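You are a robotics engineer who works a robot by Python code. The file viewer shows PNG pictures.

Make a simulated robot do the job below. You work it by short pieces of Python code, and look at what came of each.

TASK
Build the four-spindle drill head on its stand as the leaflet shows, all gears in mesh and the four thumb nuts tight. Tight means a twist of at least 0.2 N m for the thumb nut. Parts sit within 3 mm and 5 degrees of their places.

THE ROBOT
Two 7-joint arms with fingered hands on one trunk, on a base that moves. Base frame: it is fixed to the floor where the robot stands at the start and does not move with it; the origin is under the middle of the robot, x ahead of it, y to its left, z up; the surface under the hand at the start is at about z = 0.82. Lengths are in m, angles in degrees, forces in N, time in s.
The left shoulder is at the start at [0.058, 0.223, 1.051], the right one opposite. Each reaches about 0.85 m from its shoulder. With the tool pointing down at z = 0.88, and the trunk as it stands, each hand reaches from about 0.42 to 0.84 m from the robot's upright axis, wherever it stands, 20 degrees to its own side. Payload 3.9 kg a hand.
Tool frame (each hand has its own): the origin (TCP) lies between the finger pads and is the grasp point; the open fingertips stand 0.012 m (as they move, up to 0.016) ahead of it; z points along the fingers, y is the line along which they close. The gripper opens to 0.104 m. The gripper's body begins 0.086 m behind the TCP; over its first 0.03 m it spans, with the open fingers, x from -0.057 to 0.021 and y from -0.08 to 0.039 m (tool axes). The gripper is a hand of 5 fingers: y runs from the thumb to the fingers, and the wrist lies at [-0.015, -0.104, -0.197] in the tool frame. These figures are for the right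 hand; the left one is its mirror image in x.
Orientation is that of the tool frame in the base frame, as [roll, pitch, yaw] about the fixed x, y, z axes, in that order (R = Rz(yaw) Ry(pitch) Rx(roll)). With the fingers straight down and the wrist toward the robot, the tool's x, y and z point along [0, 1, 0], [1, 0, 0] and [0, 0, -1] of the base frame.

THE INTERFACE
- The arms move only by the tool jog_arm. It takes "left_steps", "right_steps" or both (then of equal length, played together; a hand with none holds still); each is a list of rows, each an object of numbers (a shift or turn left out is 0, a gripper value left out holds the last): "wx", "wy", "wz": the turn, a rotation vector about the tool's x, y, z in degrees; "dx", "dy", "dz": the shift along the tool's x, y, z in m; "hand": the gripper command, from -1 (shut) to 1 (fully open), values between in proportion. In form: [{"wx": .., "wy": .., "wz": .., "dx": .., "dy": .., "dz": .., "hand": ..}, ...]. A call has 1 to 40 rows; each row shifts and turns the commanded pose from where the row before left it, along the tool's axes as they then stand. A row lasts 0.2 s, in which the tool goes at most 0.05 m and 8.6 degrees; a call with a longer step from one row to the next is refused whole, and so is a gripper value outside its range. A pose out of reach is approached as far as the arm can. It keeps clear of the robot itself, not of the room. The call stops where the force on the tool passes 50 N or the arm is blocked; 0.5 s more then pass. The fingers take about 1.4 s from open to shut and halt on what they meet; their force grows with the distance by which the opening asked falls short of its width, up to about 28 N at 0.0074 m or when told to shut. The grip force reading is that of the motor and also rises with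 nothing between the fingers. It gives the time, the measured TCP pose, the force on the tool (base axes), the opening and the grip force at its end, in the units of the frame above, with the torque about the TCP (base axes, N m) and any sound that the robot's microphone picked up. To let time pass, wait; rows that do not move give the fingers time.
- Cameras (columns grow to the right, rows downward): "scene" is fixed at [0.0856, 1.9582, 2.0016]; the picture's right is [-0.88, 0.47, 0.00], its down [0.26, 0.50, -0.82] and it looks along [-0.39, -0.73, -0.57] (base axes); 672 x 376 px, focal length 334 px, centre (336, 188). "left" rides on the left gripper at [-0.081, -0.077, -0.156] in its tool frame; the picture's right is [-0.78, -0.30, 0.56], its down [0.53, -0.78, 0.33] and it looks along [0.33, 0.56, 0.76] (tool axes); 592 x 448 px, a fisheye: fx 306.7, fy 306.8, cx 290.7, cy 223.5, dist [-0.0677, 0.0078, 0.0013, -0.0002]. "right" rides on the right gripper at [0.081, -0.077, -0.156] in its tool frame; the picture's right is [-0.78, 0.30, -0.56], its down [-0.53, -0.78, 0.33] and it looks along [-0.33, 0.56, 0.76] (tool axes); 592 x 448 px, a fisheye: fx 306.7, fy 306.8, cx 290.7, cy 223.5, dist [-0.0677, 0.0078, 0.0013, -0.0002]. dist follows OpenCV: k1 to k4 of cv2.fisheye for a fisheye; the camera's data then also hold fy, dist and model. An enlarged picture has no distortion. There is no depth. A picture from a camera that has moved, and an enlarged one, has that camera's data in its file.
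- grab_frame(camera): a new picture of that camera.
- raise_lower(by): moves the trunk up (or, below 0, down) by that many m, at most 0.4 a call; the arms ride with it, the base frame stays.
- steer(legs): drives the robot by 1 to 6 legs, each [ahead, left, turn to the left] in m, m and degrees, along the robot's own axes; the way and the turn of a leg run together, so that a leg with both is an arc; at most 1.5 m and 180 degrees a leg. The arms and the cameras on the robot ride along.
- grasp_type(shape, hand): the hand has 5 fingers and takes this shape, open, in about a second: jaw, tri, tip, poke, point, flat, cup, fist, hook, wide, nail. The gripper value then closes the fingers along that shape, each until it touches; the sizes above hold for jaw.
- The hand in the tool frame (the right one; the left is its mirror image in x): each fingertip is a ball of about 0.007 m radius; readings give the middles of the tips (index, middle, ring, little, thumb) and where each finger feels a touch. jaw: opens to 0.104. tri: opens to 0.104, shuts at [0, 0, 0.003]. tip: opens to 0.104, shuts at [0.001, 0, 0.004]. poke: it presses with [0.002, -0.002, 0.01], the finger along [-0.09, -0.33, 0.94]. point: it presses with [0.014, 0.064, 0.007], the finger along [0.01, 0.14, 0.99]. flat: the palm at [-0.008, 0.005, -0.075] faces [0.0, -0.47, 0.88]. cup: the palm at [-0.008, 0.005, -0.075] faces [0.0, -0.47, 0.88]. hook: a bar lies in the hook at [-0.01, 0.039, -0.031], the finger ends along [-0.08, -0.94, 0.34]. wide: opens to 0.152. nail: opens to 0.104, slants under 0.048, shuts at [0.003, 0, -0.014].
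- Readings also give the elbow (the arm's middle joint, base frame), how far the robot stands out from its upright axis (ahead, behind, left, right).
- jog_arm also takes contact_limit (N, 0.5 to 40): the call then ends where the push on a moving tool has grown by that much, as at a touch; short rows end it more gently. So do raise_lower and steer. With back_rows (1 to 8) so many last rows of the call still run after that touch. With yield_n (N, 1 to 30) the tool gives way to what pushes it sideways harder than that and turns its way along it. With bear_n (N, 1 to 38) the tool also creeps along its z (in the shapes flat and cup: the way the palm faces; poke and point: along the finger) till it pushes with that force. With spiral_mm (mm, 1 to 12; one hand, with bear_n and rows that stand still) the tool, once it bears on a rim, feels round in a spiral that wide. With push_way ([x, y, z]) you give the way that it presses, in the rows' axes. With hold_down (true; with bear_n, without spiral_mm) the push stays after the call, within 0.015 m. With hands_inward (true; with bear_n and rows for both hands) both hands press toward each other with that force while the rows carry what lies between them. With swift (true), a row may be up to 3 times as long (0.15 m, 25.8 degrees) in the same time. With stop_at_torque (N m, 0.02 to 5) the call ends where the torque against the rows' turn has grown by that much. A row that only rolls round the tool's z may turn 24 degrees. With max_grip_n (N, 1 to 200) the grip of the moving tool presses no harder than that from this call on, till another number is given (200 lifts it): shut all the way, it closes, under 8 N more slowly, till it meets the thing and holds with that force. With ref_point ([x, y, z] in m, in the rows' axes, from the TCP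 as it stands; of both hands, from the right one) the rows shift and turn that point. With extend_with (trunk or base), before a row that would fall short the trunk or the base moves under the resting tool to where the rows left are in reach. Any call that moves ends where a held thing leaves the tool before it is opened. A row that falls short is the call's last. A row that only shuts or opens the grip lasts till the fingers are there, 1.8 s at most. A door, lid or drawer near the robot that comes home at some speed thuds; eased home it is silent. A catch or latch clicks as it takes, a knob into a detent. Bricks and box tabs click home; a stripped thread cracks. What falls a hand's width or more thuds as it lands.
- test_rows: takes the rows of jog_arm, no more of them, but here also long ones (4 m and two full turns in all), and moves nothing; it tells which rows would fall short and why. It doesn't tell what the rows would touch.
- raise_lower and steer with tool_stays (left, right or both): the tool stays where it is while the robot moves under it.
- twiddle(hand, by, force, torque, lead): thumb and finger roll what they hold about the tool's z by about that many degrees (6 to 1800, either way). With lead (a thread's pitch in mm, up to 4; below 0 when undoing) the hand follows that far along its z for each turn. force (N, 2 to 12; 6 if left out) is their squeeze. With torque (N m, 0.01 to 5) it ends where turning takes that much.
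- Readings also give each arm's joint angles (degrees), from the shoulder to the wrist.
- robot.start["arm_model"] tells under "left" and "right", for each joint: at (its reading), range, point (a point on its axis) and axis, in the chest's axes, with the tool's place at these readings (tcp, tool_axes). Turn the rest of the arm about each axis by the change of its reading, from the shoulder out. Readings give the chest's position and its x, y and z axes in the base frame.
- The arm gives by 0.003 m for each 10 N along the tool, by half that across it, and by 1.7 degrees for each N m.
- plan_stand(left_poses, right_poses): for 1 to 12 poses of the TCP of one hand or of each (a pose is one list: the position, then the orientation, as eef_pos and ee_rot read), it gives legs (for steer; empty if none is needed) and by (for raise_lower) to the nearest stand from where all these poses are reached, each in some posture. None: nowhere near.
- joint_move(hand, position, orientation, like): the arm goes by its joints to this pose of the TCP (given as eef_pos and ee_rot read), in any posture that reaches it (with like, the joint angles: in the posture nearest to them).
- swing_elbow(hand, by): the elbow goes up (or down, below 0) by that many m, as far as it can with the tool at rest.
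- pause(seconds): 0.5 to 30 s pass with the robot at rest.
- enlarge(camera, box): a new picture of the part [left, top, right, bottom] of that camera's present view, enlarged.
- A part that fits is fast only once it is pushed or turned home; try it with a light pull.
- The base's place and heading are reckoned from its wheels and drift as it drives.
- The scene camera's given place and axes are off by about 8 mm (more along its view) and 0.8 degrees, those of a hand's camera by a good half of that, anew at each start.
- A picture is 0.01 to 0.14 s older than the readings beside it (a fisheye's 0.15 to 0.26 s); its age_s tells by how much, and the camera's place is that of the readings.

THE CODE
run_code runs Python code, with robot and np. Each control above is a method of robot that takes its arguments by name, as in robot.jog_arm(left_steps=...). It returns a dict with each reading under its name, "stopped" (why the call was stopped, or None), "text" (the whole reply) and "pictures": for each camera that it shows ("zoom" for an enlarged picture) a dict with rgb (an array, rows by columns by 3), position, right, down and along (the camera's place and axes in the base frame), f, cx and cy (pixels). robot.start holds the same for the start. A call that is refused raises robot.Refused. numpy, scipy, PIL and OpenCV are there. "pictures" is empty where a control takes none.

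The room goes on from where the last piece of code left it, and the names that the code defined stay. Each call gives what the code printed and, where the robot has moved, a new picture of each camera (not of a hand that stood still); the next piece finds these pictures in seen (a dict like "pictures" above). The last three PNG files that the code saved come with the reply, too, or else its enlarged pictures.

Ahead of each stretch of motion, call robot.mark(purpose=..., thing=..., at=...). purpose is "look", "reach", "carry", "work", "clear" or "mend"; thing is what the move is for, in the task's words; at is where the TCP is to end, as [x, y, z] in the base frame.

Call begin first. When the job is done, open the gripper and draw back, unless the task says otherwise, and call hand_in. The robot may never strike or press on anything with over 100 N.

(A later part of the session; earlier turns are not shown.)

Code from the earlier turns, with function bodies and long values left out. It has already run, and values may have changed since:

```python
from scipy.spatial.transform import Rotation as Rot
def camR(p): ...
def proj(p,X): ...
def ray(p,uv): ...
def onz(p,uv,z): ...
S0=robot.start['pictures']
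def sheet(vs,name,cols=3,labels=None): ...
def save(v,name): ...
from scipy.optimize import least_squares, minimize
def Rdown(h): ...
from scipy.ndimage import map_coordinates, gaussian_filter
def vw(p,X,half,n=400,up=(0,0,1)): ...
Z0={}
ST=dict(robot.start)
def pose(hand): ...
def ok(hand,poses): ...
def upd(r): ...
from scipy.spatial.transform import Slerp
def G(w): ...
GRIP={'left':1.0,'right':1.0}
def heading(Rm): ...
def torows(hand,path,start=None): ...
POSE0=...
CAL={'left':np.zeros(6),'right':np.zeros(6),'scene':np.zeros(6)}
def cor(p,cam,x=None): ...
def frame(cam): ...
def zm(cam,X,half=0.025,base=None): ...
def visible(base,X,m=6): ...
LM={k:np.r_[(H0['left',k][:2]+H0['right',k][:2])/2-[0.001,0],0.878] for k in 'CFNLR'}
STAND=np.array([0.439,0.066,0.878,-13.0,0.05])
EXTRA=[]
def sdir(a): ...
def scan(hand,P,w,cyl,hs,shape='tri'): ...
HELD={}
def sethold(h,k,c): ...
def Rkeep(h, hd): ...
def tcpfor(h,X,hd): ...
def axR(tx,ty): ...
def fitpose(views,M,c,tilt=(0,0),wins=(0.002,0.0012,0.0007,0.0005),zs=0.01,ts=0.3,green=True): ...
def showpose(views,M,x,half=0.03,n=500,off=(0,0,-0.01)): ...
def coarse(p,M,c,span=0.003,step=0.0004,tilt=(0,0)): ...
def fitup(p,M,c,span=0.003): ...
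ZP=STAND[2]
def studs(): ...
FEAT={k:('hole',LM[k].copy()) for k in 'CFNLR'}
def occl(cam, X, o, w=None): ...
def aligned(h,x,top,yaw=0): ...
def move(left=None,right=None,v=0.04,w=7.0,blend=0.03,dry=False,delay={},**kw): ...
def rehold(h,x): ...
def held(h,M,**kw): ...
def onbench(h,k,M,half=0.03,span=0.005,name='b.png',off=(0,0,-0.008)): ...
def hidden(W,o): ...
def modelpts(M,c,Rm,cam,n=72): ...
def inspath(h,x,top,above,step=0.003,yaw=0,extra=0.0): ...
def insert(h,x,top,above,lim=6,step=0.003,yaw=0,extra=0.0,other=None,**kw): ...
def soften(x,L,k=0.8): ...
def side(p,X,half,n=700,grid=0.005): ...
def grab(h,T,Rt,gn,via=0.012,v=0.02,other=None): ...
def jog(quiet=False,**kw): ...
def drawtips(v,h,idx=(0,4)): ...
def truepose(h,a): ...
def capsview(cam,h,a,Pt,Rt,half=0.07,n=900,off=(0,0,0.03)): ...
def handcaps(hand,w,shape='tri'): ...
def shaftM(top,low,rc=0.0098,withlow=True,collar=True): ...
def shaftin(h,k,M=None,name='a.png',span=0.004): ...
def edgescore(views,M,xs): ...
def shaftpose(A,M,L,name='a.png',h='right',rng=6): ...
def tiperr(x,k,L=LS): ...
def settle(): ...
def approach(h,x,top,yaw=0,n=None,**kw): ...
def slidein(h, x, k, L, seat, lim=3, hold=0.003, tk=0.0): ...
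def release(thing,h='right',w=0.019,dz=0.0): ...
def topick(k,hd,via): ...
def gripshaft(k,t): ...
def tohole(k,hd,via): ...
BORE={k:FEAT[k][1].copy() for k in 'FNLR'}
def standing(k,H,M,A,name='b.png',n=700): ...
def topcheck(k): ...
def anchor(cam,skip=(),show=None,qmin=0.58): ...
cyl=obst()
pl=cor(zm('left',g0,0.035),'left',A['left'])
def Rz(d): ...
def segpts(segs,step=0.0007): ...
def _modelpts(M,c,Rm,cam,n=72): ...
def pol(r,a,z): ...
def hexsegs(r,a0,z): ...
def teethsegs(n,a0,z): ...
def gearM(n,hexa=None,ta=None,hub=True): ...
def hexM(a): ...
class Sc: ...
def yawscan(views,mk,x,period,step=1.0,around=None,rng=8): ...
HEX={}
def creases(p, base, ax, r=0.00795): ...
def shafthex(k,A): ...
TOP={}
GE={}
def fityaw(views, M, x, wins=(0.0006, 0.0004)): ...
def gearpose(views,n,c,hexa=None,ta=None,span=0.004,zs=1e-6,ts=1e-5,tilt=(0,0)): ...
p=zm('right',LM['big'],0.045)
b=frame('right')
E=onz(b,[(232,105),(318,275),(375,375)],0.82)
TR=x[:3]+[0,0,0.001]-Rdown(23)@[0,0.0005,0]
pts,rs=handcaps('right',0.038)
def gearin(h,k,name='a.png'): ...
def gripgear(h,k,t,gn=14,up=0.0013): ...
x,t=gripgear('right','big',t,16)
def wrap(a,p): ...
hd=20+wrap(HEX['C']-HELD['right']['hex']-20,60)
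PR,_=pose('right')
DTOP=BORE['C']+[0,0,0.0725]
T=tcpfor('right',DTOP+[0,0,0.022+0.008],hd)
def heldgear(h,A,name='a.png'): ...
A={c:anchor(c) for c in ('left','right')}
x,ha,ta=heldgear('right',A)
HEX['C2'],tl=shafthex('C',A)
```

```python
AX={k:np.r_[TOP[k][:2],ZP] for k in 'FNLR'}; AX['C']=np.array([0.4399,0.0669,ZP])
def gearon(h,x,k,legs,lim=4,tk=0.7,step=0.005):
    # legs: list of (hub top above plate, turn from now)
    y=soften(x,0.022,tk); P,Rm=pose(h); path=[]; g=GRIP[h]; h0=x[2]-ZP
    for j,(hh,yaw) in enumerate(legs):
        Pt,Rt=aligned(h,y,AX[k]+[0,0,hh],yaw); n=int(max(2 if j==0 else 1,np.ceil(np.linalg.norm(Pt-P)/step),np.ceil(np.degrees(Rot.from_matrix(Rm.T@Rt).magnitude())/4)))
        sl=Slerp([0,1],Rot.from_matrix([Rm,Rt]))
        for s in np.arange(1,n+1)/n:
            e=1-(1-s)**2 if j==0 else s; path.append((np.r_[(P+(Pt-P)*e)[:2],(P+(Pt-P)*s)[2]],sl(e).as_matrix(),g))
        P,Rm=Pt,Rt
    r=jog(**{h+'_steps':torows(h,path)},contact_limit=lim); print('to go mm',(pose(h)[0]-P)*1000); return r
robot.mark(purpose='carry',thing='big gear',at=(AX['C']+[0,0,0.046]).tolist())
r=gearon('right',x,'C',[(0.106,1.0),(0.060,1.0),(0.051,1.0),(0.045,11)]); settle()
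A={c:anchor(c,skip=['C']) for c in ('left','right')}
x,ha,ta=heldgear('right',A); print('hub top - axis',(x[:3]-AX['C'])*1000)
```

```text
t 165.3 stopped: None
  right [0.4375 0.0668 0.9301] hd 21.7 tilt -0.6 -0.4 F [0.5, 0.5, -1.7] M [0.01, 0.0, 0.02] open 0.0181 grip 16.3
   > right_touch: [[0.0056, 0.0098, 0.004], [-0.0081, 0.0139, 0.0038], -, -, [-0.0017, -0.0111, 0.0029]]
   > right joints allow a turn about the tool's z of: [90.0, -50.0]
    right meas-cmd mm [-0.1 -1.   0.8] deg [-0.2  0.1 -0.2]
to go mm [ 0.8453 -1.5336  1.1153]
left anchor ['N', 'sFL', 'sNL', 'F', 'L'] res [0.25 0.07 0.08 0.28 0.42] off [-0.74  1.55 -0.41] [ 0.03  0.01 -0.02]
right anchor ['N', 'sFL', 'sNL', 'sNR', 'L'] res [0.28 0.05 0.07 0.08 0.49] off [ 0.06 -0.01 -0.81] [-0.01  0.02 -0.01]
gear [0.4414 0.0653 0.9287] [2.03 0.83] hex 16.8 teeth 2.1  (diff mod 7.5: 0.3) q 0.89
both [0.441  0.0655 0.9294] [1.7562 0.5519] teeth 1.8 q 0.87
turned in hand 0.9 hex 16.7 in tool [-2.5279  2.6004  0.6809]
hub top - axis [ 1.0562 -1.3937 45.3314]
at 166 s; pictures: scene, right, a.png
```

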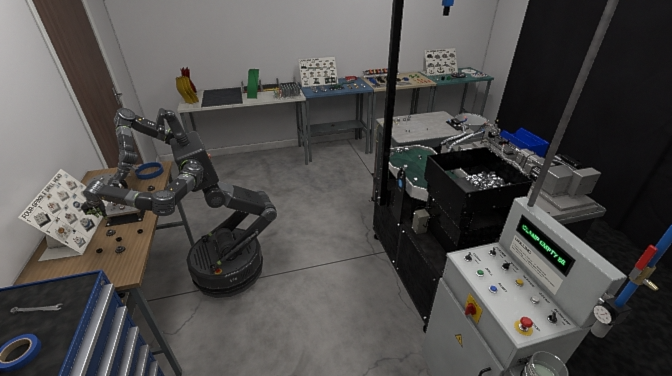

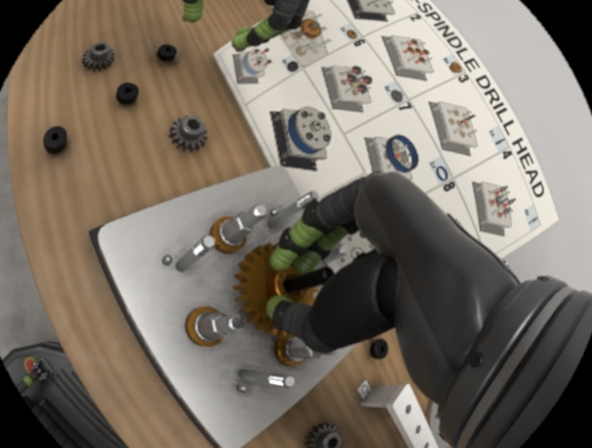

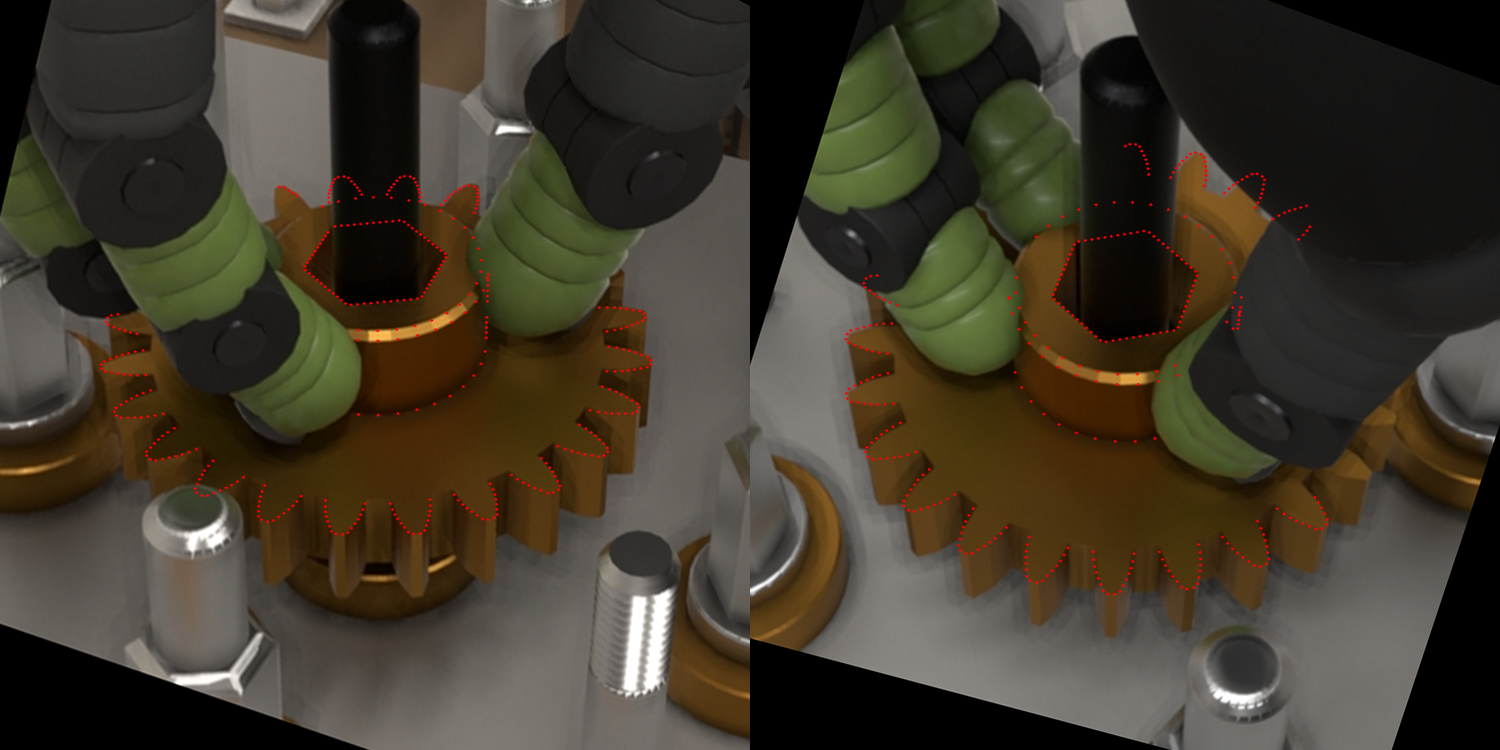

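```python
P,Rm=pose('right')
robot.mark(purpose='clear',thing='big gear',at=(P-[0,0,0.004]).tolist())
r=jog(right_steps=torows('right',[(P+[-0.0004,0.0005,-0.004],Rm,-1.0)])+[dict(hand=G(0.031))]); settle()
def seated(k,n,A,hexa=None,ta=None,name='a.png'):
    c0=AX[k]+[0,0,0.033]; views=[cor(zm(c,c0-[0,0,0.01],0.03+0.01*(n==24)),c,A[c]) for c in A if visible(frame(c),c0,25)]
    H=0.048 if n==24 else 0.022
    def mk(a):
        M=gearM(n,None,a,True); M['prof']=M['prof']+[(-0.02,H,-1,-1,0.005,0.005)]; return M
    best=None
    for dz in (0,0.002,0.004,0.006,0.008,0.010):
        a,q=yawscan(views,mk,np.r_[c0+[0,0,dz],0,0],360/n,1.5,ta,6); s=sum(Sc(p)(mk(a),np.r_[c0+[0,0,dz],0,0]) for p in views)
        if best is None or s>best[0]: best=(s,dz,a)
    _,dz,a=best; y=np.r_[c0+[0,0,dz],0,0]
    for it in range(2):
        y,q=fitpose(views,mk(a),y[:3],y[3:],wins=(0.001,0.0006,0.0004),zs=0.003,ts=0.05); M=mk(a); M['circles']=[]; M['sides']=[]; a+=fityaw(views,M,y)
    print(k,'hub top - axis',np.round((y[:3]-AX[k])*1000,2),'tilt',np.round(np.degrees(y[3:]),2),'teeth %.2f q %.2f'%(a%(360/n),q))
    if name: sheet(showpose(views,mk(a),y,0.04,700,(0,0,-0.012)),name,2)
    return y,a
A={c:anchor(c,skip=['C']) for c in ('left','right')}
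yb,TB=seated('C',24,A)
AZ={'F':0,'L':90,'N':180,'R':-90}
def meshangle(k,TB):
    th=STAND[3]+AZ[k]; return th+180+11.25-wrap(TB-th,15)*1.5
for g,k,hp in [('gearA','F',-54),('gearD','R',-62),('gearB','L',37),('gearC','N',7)]:
    d0=HEX[k]-GE[g]['hex']
    print(g,k,[(round(hp-(wrap(d0,60)+60*j)-wrap(meshangle(k,TB)-GE[g]['ta']-wrap(d0,60)-60*j,22.5),1),'twist',round(wrap(meshangle(k,TB)-GE[g]['ta']-wrap(d0,60)-60*j,22.5),1)) for j in (-1,0,1)])
```

```text
t 167.5 stopped: None
  right [0.4379 0.0689 0.9249] hd 21.6 tilt -0.6 -0.3 F [0.8, -0.2, -0.2] M [0.01, -0.01, 0.0] open 0.031 grip 0.1
   > right joints allow a turn about the tool's z of: [90.0, -50.0]
    right meas-cmd mm [ 0.7  0.6 -0.4] deg [-0.1  0.2 -0.3]
left anchor ['N', 'sFL', 'sNL', 'L'] res [0.22 0.03 0.08 0.41] off [-0.76  1.62 -0.35] [ 0.03  0.02 -0.01]
right anchor ['N', 'sNL', 'sNR', 'L'] res [0.27 0.12 0.07 0.44] off [ 0.49  0.69 -0.2 ] [-0.01  0.01 -0.02]
C hub top - axis [ 0.23 -0.55 34.  ] tilt [0.2  0.03] teeth 13.29 q 0.91
gearA F [(np.float64(7.6), 'twist', np.float64(-9.3)), (np.float64(-59.9), 'twist', np.float64(-1.8)), (np.float64(-127.4), 'twist', np.float64(5.7))]
gearD R [(np.float64(11.9), 'twist', np.float64(9.4)), (np.float64(-33.1), 'twist', np.float64(-5.6)), (np.float64(-100.6), 'twist', np.float64(1.9))]
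gearB L [(np.float64(109.0), 'twist', np.float64(10.4)), (np.float64(64.0), 'twist', np.float64(-4.6)), (np.float64(-3.5), 'twist', np.float64(2.9))]
gearC N [(np.float64(47.7), 'twist', np.float64(-6.9)), (np.float64(-19.8), 'twist', np.float64(0.6)), (np.float64(-87.3), 'twist', np.float64(8.1))]
at 168 s; pictures: scene, right, a.png
```

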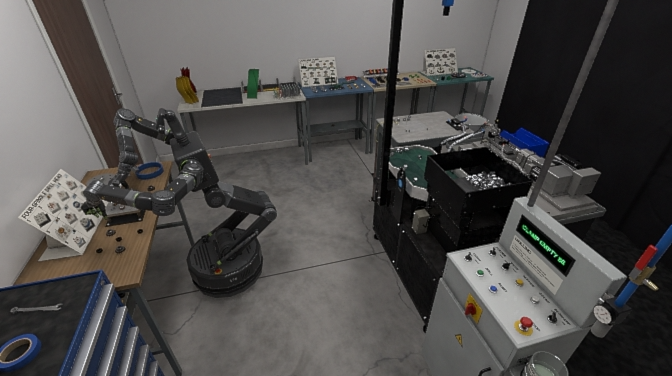

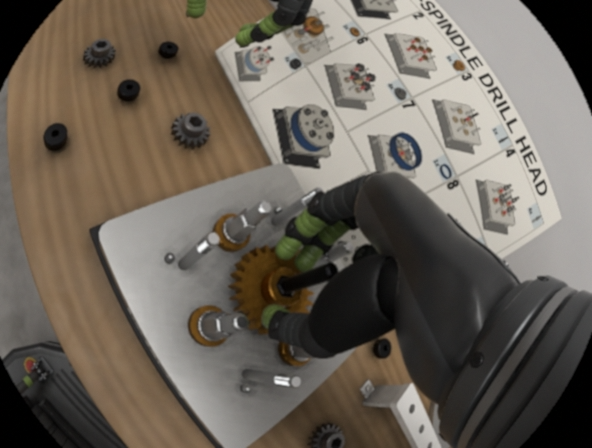

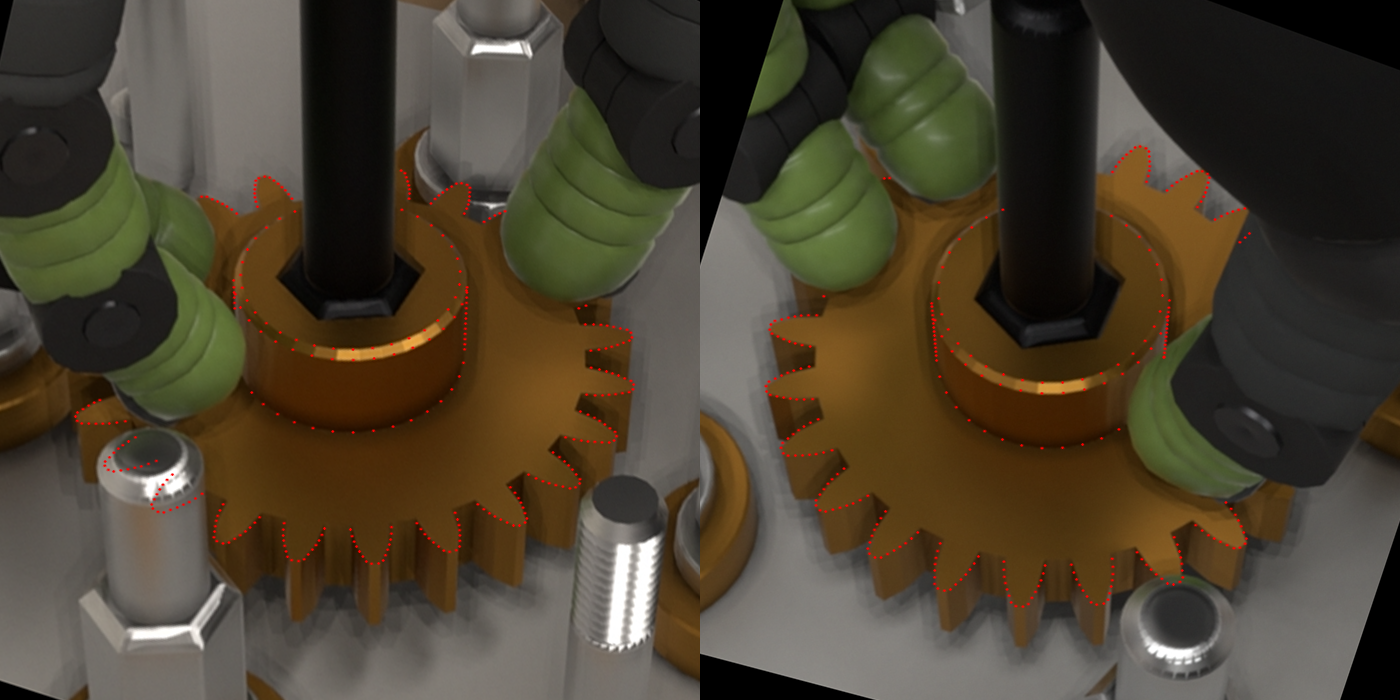

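```python
AX['C']=np.r_[yb[:2],ZP]
for k in 'FNLRC': FEAT.pop(k,None)
D=LM['gearD']
for hd in (-35,-45,-50,-55,-60,-70,-80,-90,-100): print(hd,ok('right',[((0.44,0.067,1.0),Rdown(21)),((0.40,-0.06,1.0),Rdown(-30)),(D+[0,0,0.09],Rdown(hd)),(D,Rdown(hd))]),ok('right',[((0.44,0.067,1.0),Rdown(21)),((0.429,0.018,1.0),Rdown(hd)),((0.429,0.018,0.92),Rdown(hd))]))
for hd in (-90,-60,-40,-20,0,20): print('left',hd,ok('left',[((0.45,0.116,1.0),Rdown(20)),((0.36,0.0,1.0),Rdown(hd)),(D+[0,0,0.09],Rdown(hd)),(D,Rdown(hd))]))
for g,k,hp in [('gearC','R',-62),('gearD','N',7),('gearD','N',-33),('gearB','N',-33),('gearA','L',37)]:
    d0=HEX[k]-GE[g]['hex']
    print(g,k,[(float(round(hp-(wrap(d0,60)+60*j)-wrap(meshangle(k,TB)-GE[g]['ta']-wrap(d0,60)-60*j,22.5),1)),'twist',float(round(wrap(meshangle(k,TB)-GE[g]['ta']-wrap(d0,60)-60*j,22.5),1))) for j in (-1,0,1)])
c2={a:b for a,b in cyl.items() if a!='N'}
scan('left',LM['N']+[0,0,0.041],0.030,c2,range(-60,61,5),'tip')
```

```text
-35 j4:006 ok
-45 ok ok
-50 ok ok
-55 ok ok
-60 ok ok
-70 ok ok
-80 ok ok
-90 ok ok
-100 ok ok
left -90 ow 2: the ar:082
left -60 ow 2: the ar:092
left -40 ow 2: the ar:094
left -20 ow 2: the ar:101
left 0 ow 2: the ar:109
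left 20 ow 2: the ar:115
gearC R [(23.7, 'twist', -4.9), (-43.8, 'twist', 2.6), (-111.3, 'twist', 10.1)]
gearD N [(35.9, 'twist', 7.4), (-9.1, 'twist', -7.6), (-76.6, 'twist', -0.1)]
gearD N [(-4.1, 'twist', 7.4), (-49.1, 'twist', -7.6), (-116.6, 'twist', -0.1)]
gearB N [(16.5, 'twist', -7.1), (-51.0, 'twist', 0.4), (-118.5, 'twist', 7.9)]
gearA L [(121.1, 'twist', 3.2), (53.6, 'twist', 10.7), (8.6, 'twist', -4.3)]
left -60:-3 -55:-3 -50:-2 -45:-0 -40:3 -35:5 -30:5 -25:3 -20:-0 -15:-3 -10:-5 -5:-5 0:-4 5:-1 10:-0 15:-3 20:-5 25:-6 30:-5 35:-3 40:-1 45:3 50:2 55:2 60:-0
at 168 s; pictures: scene
```

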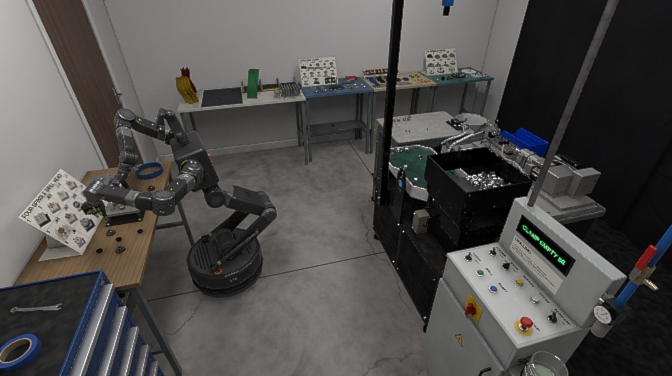

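```python
PR,_=pose('right')
TL=LM['gearA']+[0,0,0.0018]-Rdown(-60)@[0,0.0005,0]; TR=LM['gearC']+[0,0,0.0018]-Rdown(-44)@[0,0.0005,0]
robot.mark(purpose='reach',thing='small gears',at=TL.tolist())
r=move(right=[((PR[0],PR[1],1.0),Rdown(22)),((0.41,-0.08,0.99),Rdown(-25)),(TR+[0,0,0.06],Rdown(-44),G(0.039)),(TR,)],
       left=[(TL+[0,0,0.05],Rdown(-60),G(0.040)),(TL,)],blend=0.03); settle()
xl,tl=gearin('left','gearA','a.png'); xr,tr=gearin('right','gearC','b.png')
```

```text
t 171.4 stopped: None
  left [0.5259 0.2324 0.8435] hd -59.8 tilt 0.1 -0.0 F [-1.1, 0.6, 0.0] M [0.01, -0.01, -0.02] open 0.039 grip 0.0
  right [ 0.4023 -0.1192  0.8438] hd -43.9 tilt 0.1 -0.1 F [0.0, 0.1, -0.8] M [0.01, -0.01, 0.0] open 0.0388 grip 0.0
   > left joints allow a turn about the tool's z of: [150.0, -180.0]
   > right joints allow a turn about the tool's z of: [230.0, -90.0]
    left meas-cmd mm [-3.2  0.3 -1.2] deg [-0.1  0.4  0. ]
    right meas-cmd mm [-0.3  0.2  0.1] deg [-0.1  0.3 -0.2]
gear [0.5254 0.2279 0.842 ] [-0.  0.] hex 39.7 teeth 20.8  (diff mod 7.5: 3.6) q 0.95
top in tool [-3.0738  3.4838  1.294 ]
gear [ 0.4034 -0.1186  0.842 ] [-0.  0.] hex 25.9 teeth 0.2  (diff mod 7.5: 4.2) q 0.93
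top in tool [1.0214 0.4099 2.0975]
at 172 s; pictures: scene, right, left, a.png, b.png
```

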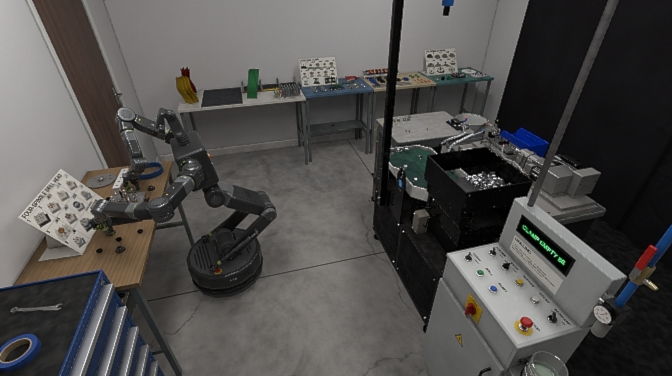

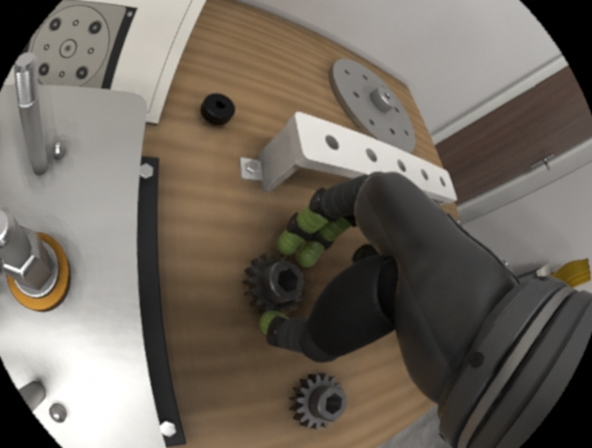

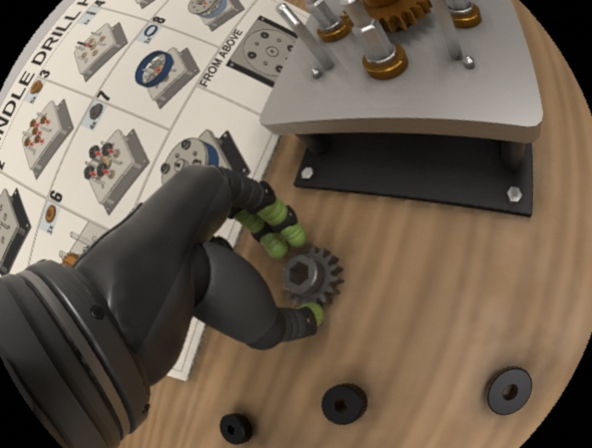

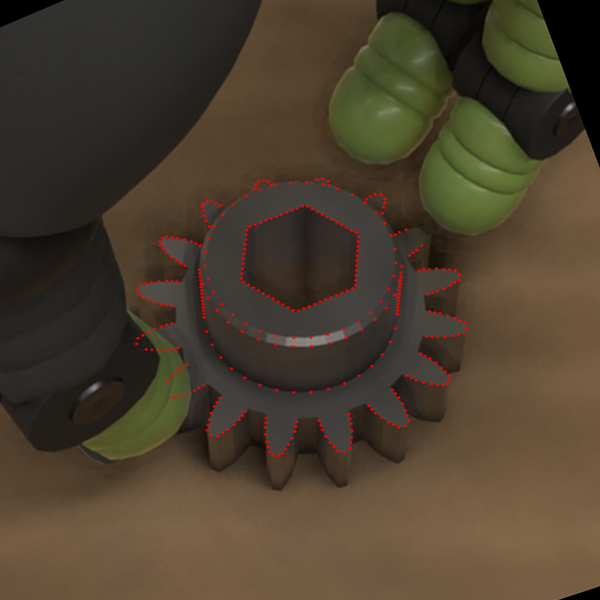

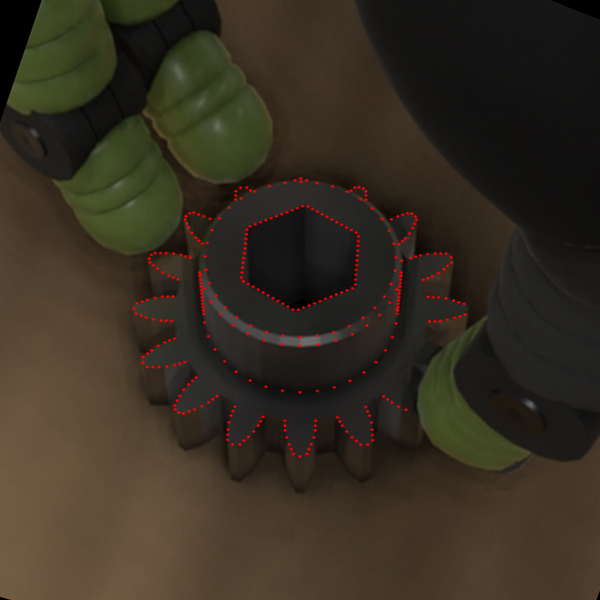

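```python
vs=[]
for h,x in (('left',xl),('right',xr)):
    P,Rm=pose(h); b=frame(h); print(h,P,'raw cam in tool',Rm.T@(b['raw']['position']-P),ST[h+'_fingertips'])
    p=zm(h,x[:3]-[0,0,0.005],0.045); v=vw(p,x[:3]-[0,0,0.005],0.04,700); drawtips(v,h,(0,1,4)); vs.append(v)
sheet(vs,'a.png',2)
```

```text
left [0.5263 0.2325 0.8433] raw cam in tool [-0.0835 -0.0772 -0.1552] [[-0.0094, 0.026, 0.0037], [0.0077, 0.0268, 0.0041], [0.0248, -0.0075, -0.0561], [0.0357, -0.0085, -0.0624], [0.0, -0.0278, 0.0031]]
right [ 0.4024 -0.1191  0.8441] raw cam in tool [ 0.0817 -0.079  -0.1547] [[0.0095, 0.0264, 0.0037], [-0.0083, 0.0273, 0.0037], [-0.025, -0.0069, -0.0554], [-0.0359, -0.0087, -0.0618], [0.0001, -0.0273, 0.0033]]
at 172 s; pictures: a.png
```

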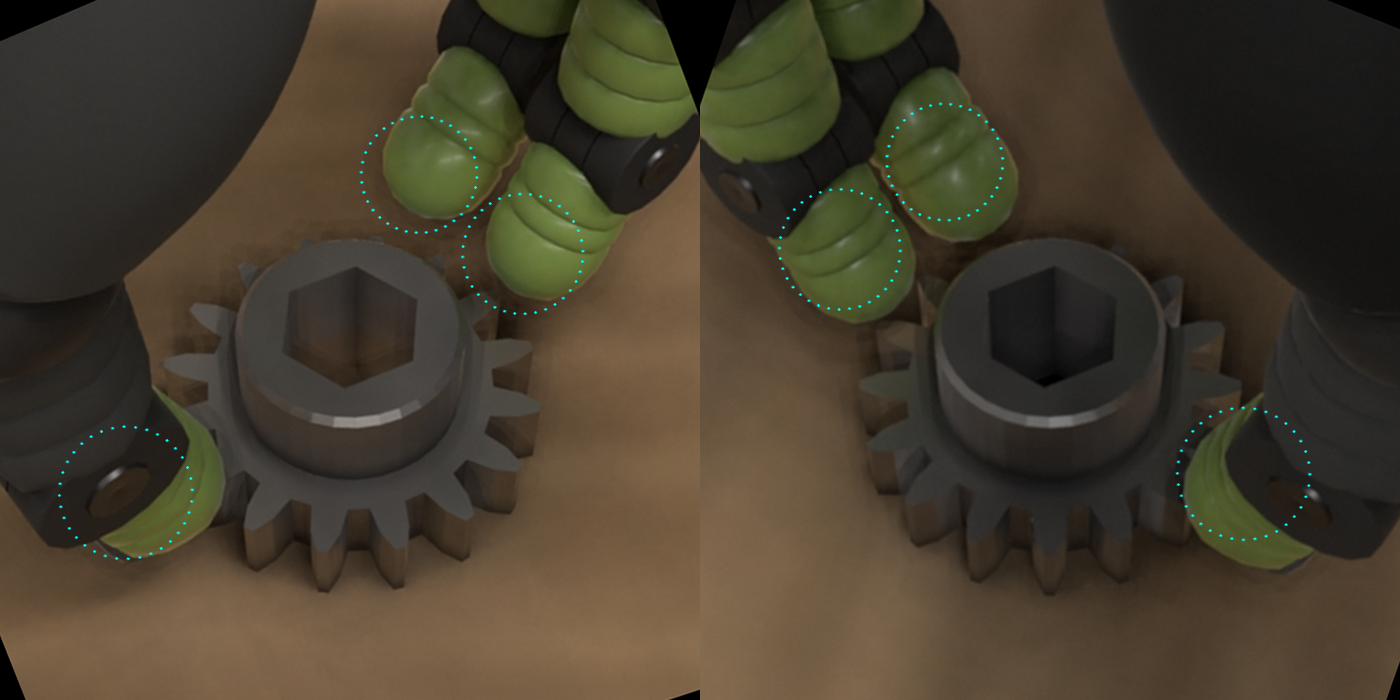

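```python
def rawpose(hand): return np.array(ST[hand+'_eef_pos'],float), Rot.from_euler('xyz',ST[hand+'_ee_rot'],degrees=True).as_matrix()
tp2={'left':{0:(545,240),1:(441,160),4:(158,484)},'right':{0:(156,263),1:(260,182),4:(550,492)}}
tips1={'left':{0:[-0.008,0.0278,0.0038],1:[0.0085,0.0277,0.0036],4:[0.0,-0.0286,0.0028]},'right':{0:[0.0094,0.0272,0.0042],1:[-0.0087,0.0271,0.0041],4:[-0.0001,-0.0283,0.0034]}}
CT={}
for h,v in zip(('left','right'),vs):
    P,Rm=rawpose(h); b=frame(h)
    Rs=[camR(b)@Rm, camR(cor(S0[h],h))@POSE0[h][1]]; print('rot diff',np.degrees(Rot.from_matrix(Rs[0]@Rs[1].T).as_rotvec()))
    Rc=Rot.from_matrix(Rs).mean().as_matrix()   # tool -> camera
    nom=np.array([-0.081 if h=='left' else 0.081,-0.077,-0.156])+Rc.T@CAL[h][:3]
    ob=[(Rc.T@(camR(b)@ray(v,uv)[0]),np.array(ST[h+'_fingertips'][i])) for i,uv in tp2[h].items()]
    ob+=[(Rc.T@e[1],np.array(tips1[h][i])) for e,i in zip([e for e in EXTRA if e[0]==h],(0,1,4))]
    f=lambda c:np.concatenate([np.cross(X-c,d)/0.0005 for d,X in ob]+[(c-nom)/0.0015])
    s=least_squares(f,nom,x_scale=0.001); CT[h]=(s.x,Rc); print(h,nom,s.x,[round(np.linalg.norm(np.cross(X-s.x,d))*1000,2) for d,X in ob])
PC={}
def campose(h,a=None):
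    b=robot.grab_frame(camera=h)['pictures'][h]; b=cor(b,h,a); Rm=camR(b).T@CT[h][1]; return b['position']-Rm@CT[h][0],Rm
def upd(r):
    for k,v in r.items():
        if k!='pictures': ST[k]=v
    PC.clear(); return r
def pose(h):
    if h not in PC: PC[h]=campose(h)
    return PC[h][0].copy(),PC[h][1].copy()
def truepose(h,a): return campose(h,a)
for h,x in (('left',xl),('right',xr)):
    P,Rm=pose(h); print(h,P,rawpose(h)[0],'top in tool',Rm.T@(x[:3]-P)*1000)
```

```text
rot diff [-0.1281  0.0507 -0.0708]
left [-0.0792 -0.079  -0.1607] [-0.0796 -0.0814 -0.1585] [np.float64(0.79), np.float64(0.78), np.float64(0.39), np.float64(0.39), np.float64(0.48), np.float64(0.81)]
rot diff [-0.2863  0.0732  0.059 ]
right [ 0.0819 -0.0774 -0.158 ] [ 0.0831 -0.0773 -0.1591] [np.float64(0.81), np.float64(0.5), np.float64(0.52), np.float64(0.43), np.float64(0.27), np.float64(1.31)]
left [0.5257 0.2294 0.8448] [0.5263 0.2325 0.8433] top in tool [-0.9484  1.0972  2.7793]
right [ 0.401  -0.118   0.8418] [ 0.4024 -0.1191  0.8441] top in tool [ 1.156   2.2032 -0.1968]
at 172 s; pictures: none, as the robot has not moved
```

```python
def gearin(h,k,name='a.png'):
    g=GE[k]; p=zm(h,LM[k]-[0,0,0.01],0.045); x,ha,ta=gearpose([p],g['n'],LM[k],g['hex'],g['ta'],zs=0.001); P,Rm=pose(h); t=Rm.T@(x[:3]-P); print('top in tool',t*1000)
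    g.update(hex=ha,ta=ta); sheet(showpose([p],gearM(g['n'],ha,ta),x,0.04,600),name,1); return x,t
xl,tl=gearin('left','gearA','a.png'); xr,tr=gearin('right','gearC','b.png')
def griprows(t,up=0.0015): return [dict(dx=float(t[0]),dy=float(t[1]-0.0008),dz=float(t[2]-up)),dict(dx=0.0),dict(hand=-1.0)]
def gotgear(h,k,name='c.png'):
    x,t=gearin(h,k,name); sethold(h,k,x[:3]); assert ST[h+'_opening']>0.01
    HELD[h].update(hex=GE[k]['hex']-HELD[h]['hd'],ta=GE[k]['ta']-HELD[h]['hd'])
robot.mark(purpose='reach',thing='small gears',at=LM['gearA'].tolist())
r=jog(left_steps=griprows(tl),right_steps=griprows(tr),max_grip_n=13)
gotgear('left','gearA','a.png'); gotgear('right','gearC','b.png')
```

```text
gear [0.5256 0.2279 0.8416] [-0.  0.] hex 39.5 teeth 20.7  (diff mod 7.5: 3.7) q 0.96
top in tool [-0.7901  1.2767  3.1512]
gear [ 0.4034 -0.1184  0.8424] [-0.  0.] hex 26.3 teeth 0.2  (diff mod 7.5: 3.9) q 0.92
top in tool [ 1.3614  2.0096 -0.6162]
t 174.1 stopped: None
  left [0.5263 0.2297 0.8437] hd -59.7 tilt 0.1 -0.0 F [0.4, -0.3, 1.1] M [0.03, -0.06, -0.02] open 0.0182 grip 13.0
  right [ 0.4034 -0.1174  0.844 ] hd -43.7 tilt 0.1 0.0 F [-0.4, -0.2, 1.0] M [0.01, 0.01, 0.01] open 0.0191 grip 9.2
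   > left_mean force: [0.1, -0.1, 0.07]
   > left_touch: [[-0.0067, 0.0116, 0.0041], [0.0063, 0.01, 0.0035], -, -, [-0.0009, -0.0133, 0.0026]]
   > right_mean force: [0.11, -0.07, 0.14]
   > right_touch: [[0.0063, 0.011, 0.0035], [-0.0074, 0.0121, 0.0044], -, -, [0.0001, -0.0126, 0.0042]]
   > left joints allow a turn about the tool's z of: [150.0, -180.0]
   > right joints allow a turn about the tool's z of: [240.0, -90.0]
    left meas-cmd mm [-2.4 -1.6  0.6] deg [-0.2  0.4  0.1]
    right meas-cmd mm [-1.   1.9 -1.8] deg [-0.   0.2 -0. ]
gear [0.5259 0.2286 0.8425] [0. 0.] hex 42.5 teeth 1.2  (diff mod 7.5: 3.7) q 0.92
top in tool [-0.9504  0.7038  1.2259]
gear [ 0.4029 -0.1167  0.8417] [-0.  0.] hex 25.0 teeth 21.5  (diff mod 7.5: 4.0) q 0.90
top in tool [ 0.1743 -0.8683  2.3102]
at 174 s; pictures: scene, right, left, a.png, b.png
```

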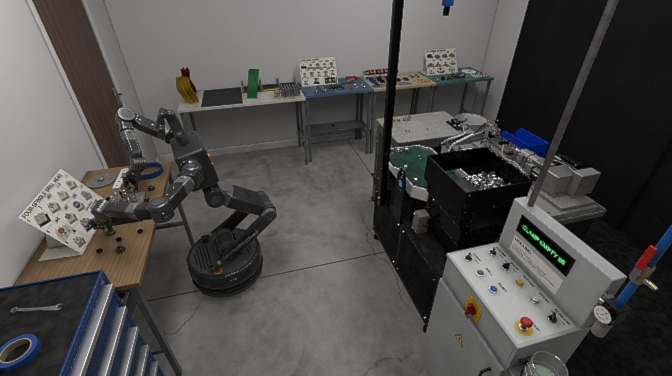

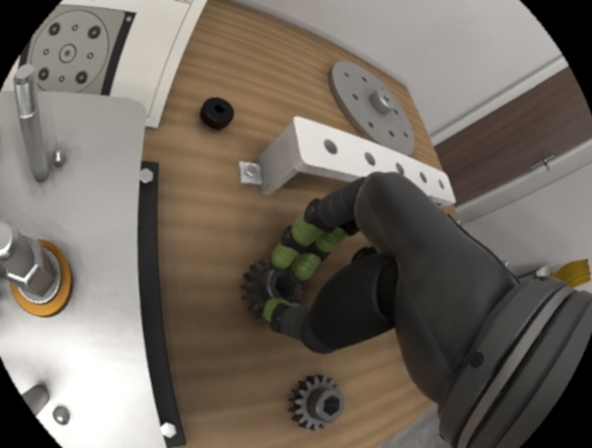

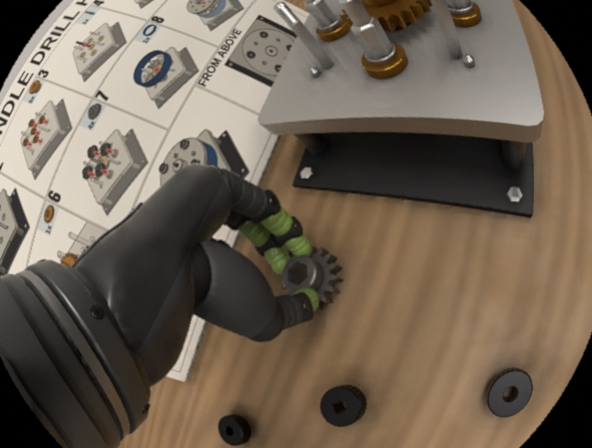

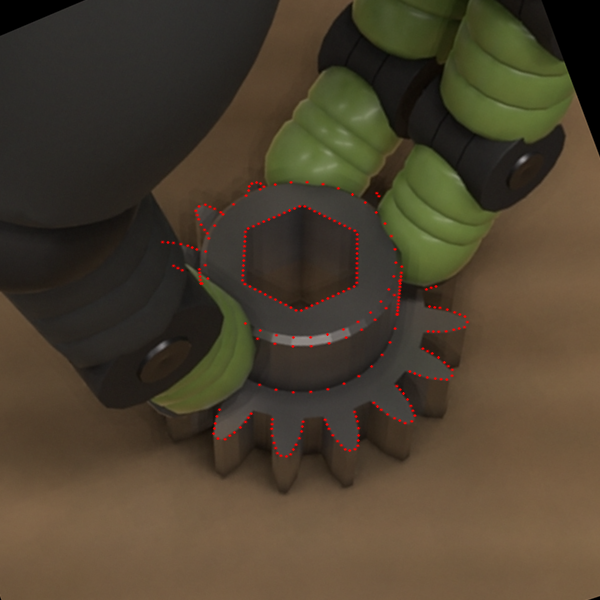

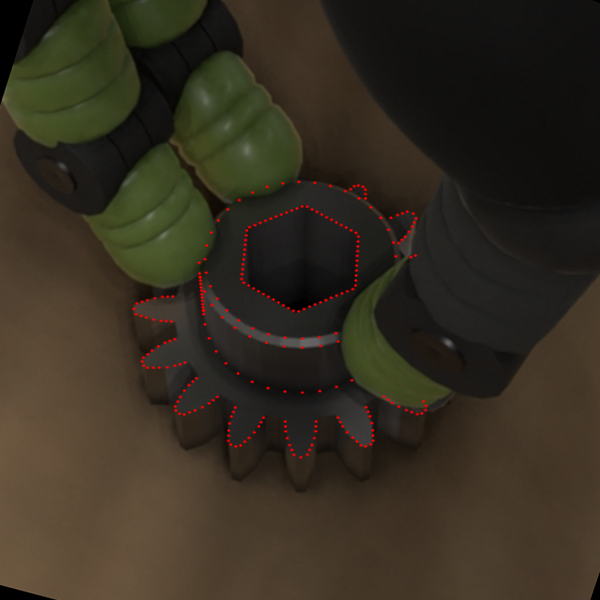

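```python
def entryhd(h,k,near): return near+wrap(HEX[k]-HELD[h]['hex']-near,60)
PL,_=pose('left'); PR,_=pose('right'); hd=entryhd('left','F',-54); print(hd)
T=tcpfor('left',AX['F']+[0,0,0.054+0.022+0.007],hd)
robot.mark(purpose='carry',thing='small gear',at=T.tolist())
r=move(left=[(PL+[-0.005,0,0.12],),((0.50,0.15,0.995),Rkeep('left',hd)),((T[0],T[1],0.995),),(T,)],right=[(PR+[0,0,0.06],),((0.40,-0.15,0.96),)],blend=0.025); settle()
A={'left':anchor('left')}
x,ha,ta=heldgear('left',A)
yb,TB=seated('C',24,A,ta=TB,name='b.png')
print('bore bottom - axis',(x[:3]+axR(*x[3:])@[0,0,-0.022]-AX['F'])*1000,'hex off',wrap(HEX['F']-ha,60),'mesh twist',wrap(meshangle('F',TB)-ta,22.5))
```

```text
-54.74873622555839
t 175.7 stopped: stopped in row 6 (right hand): the held thing left the tool; the commanded pose is now the measured one
  left [0.5162 0.2078 0.9681] hd -58.6 tilt 0.0 0.1 F [-0.2, 0.4, -0.6] M [0.0, 0.03, -0.02] open 0.018 grip 13.1
  right [ 0.4054 -0.1213  0.8994] hd -43.9 tilt -0.1 -0.2 F [0.2, -0.2, 0.5] M [-0.02, 0.04, -0.01] open 0.0033 grip 0.1
   > left_touch: [[-0.0076, 0.0118, 0.0039], [0.0055, 0.0105, 0.0036], -, -, [-0.0008, -0.0128, 0.003]]
   > left joints allow a turn about the tool's z of: [140.0, -200.0]
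   > right joints allow a turn about the tool's z of: [240.0, -100.0]
   > stopped in row 6 (right hand): the held thing left the tool; the commanded pose is now the measured one
    left meas-cmd mm [0. 0. 0.] deg [0. 0. 0.]
    right meas-cmd mm [0. 0. 0.] deg [0. 0. 0.]
left anchor ['sFL', 'sNL', 'sNR', 'sFR'] res [0.07 0.18 0.07 0.12] off [-1.22  1.43 -2.15] [0.03 0.04 0.02]
gear [0.5138 0.2062 0.9683] [ 1.31 -0.06] hex 42.9 teeth 1.6  (diff mod 7.5: 3.7) q 0.95
turned in hand -0.5 hex 43.0 in tool [-0.0151 -1.7091 -0.6246]
C hub top - axis [ 0.01 -0.63 33.15] tilt [0.16 0.14] teeth 13.15 q 0.96
bore bottom - axis [ 24.1849 150.7123  62.3077] hex off 4.5359622519987965 mesh twist 2.805512492123569
at 176 s; pictures: scene, right, left, a.png, b.png
```

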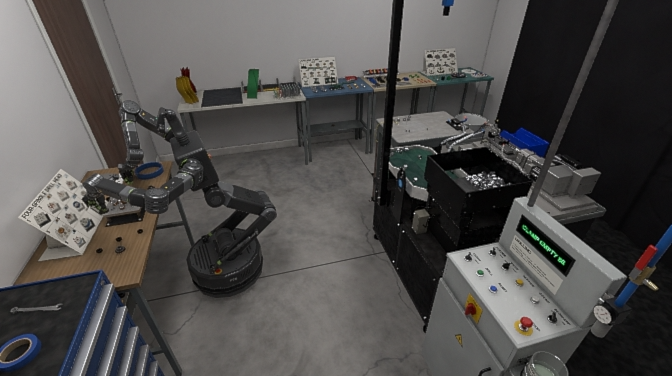

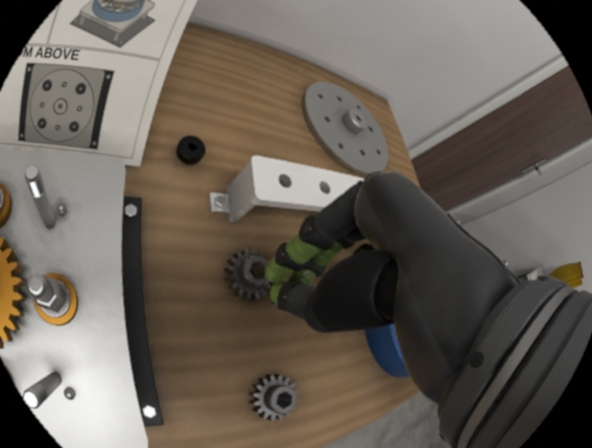

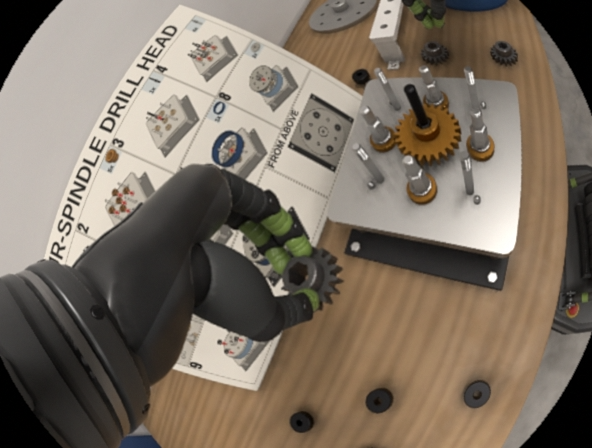

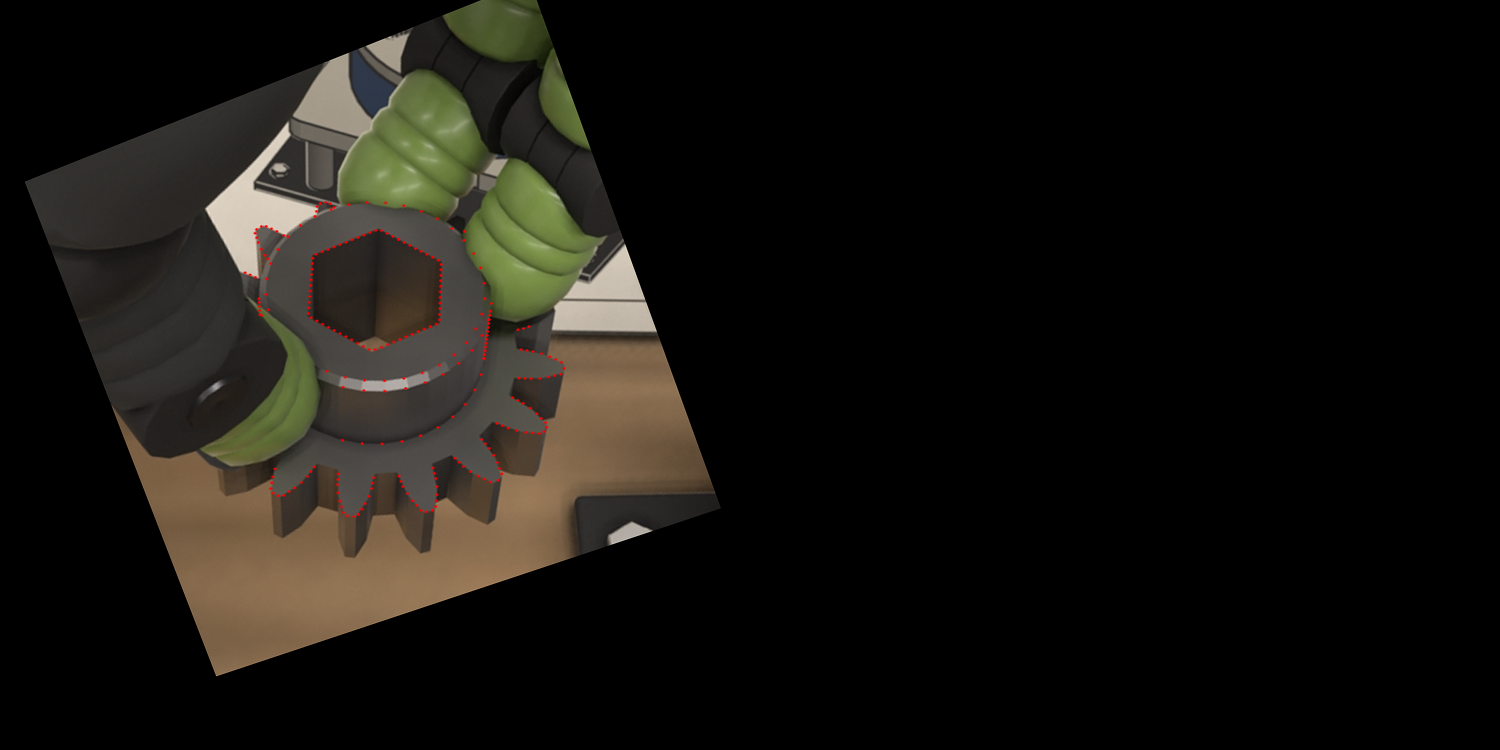

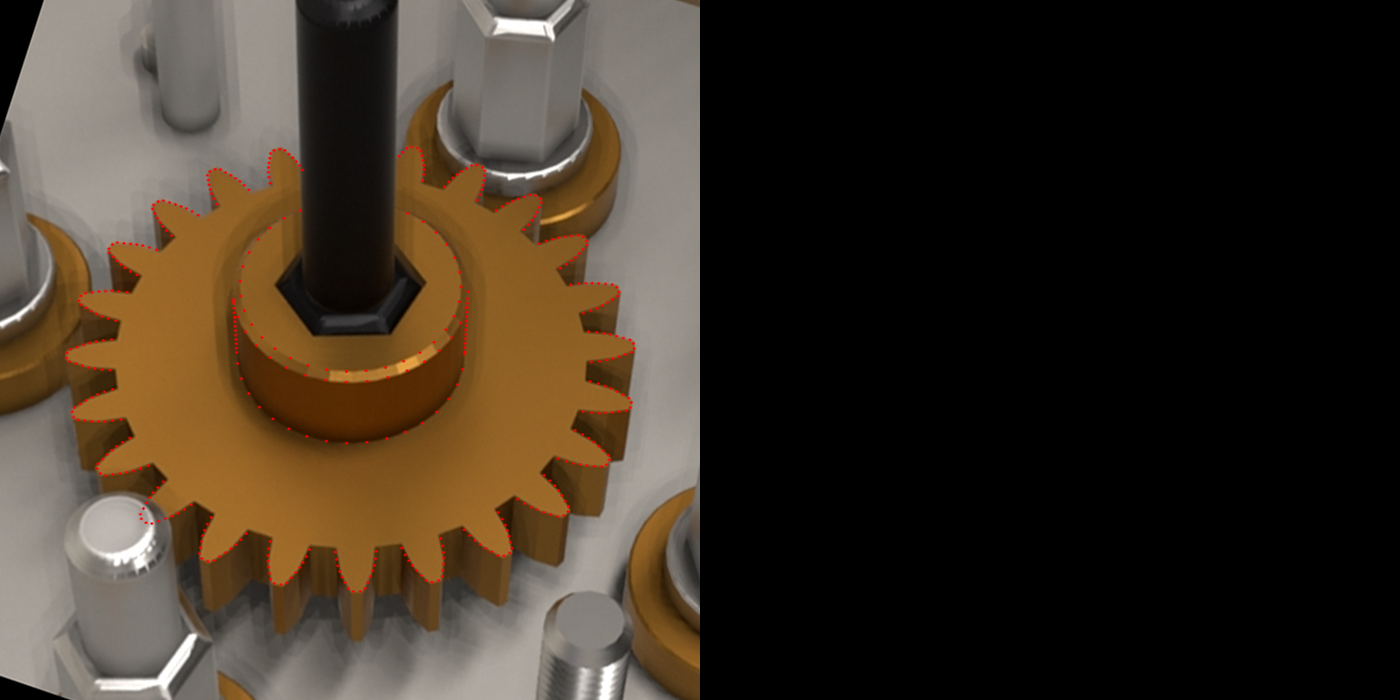

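```python
p=zm('right',LM['gearC']-[0,0,0.01],0.05); x,ha,ta=gearpose([p],16,LM['gearC'],span=0.012,zs=0.001,ts=0.1); sheet(showpose([p],gearM(16,ha,ta),x,0.04,600),'a.png',1)
p=zm('left',LM['gearC']-[0,0,0.01],0.04); save(vw(p,LM['gearC']-[0,0,0.01],0.04,600),'b.png')
```

```text
gear [ 0.4139 -0.1206  0.8389] [-3.77  2.06] hex 24.8 teeth 6.4  (diff mod 7.5: 4.1) q 0.80
at 176 s; pictures: a.png, b.png
```

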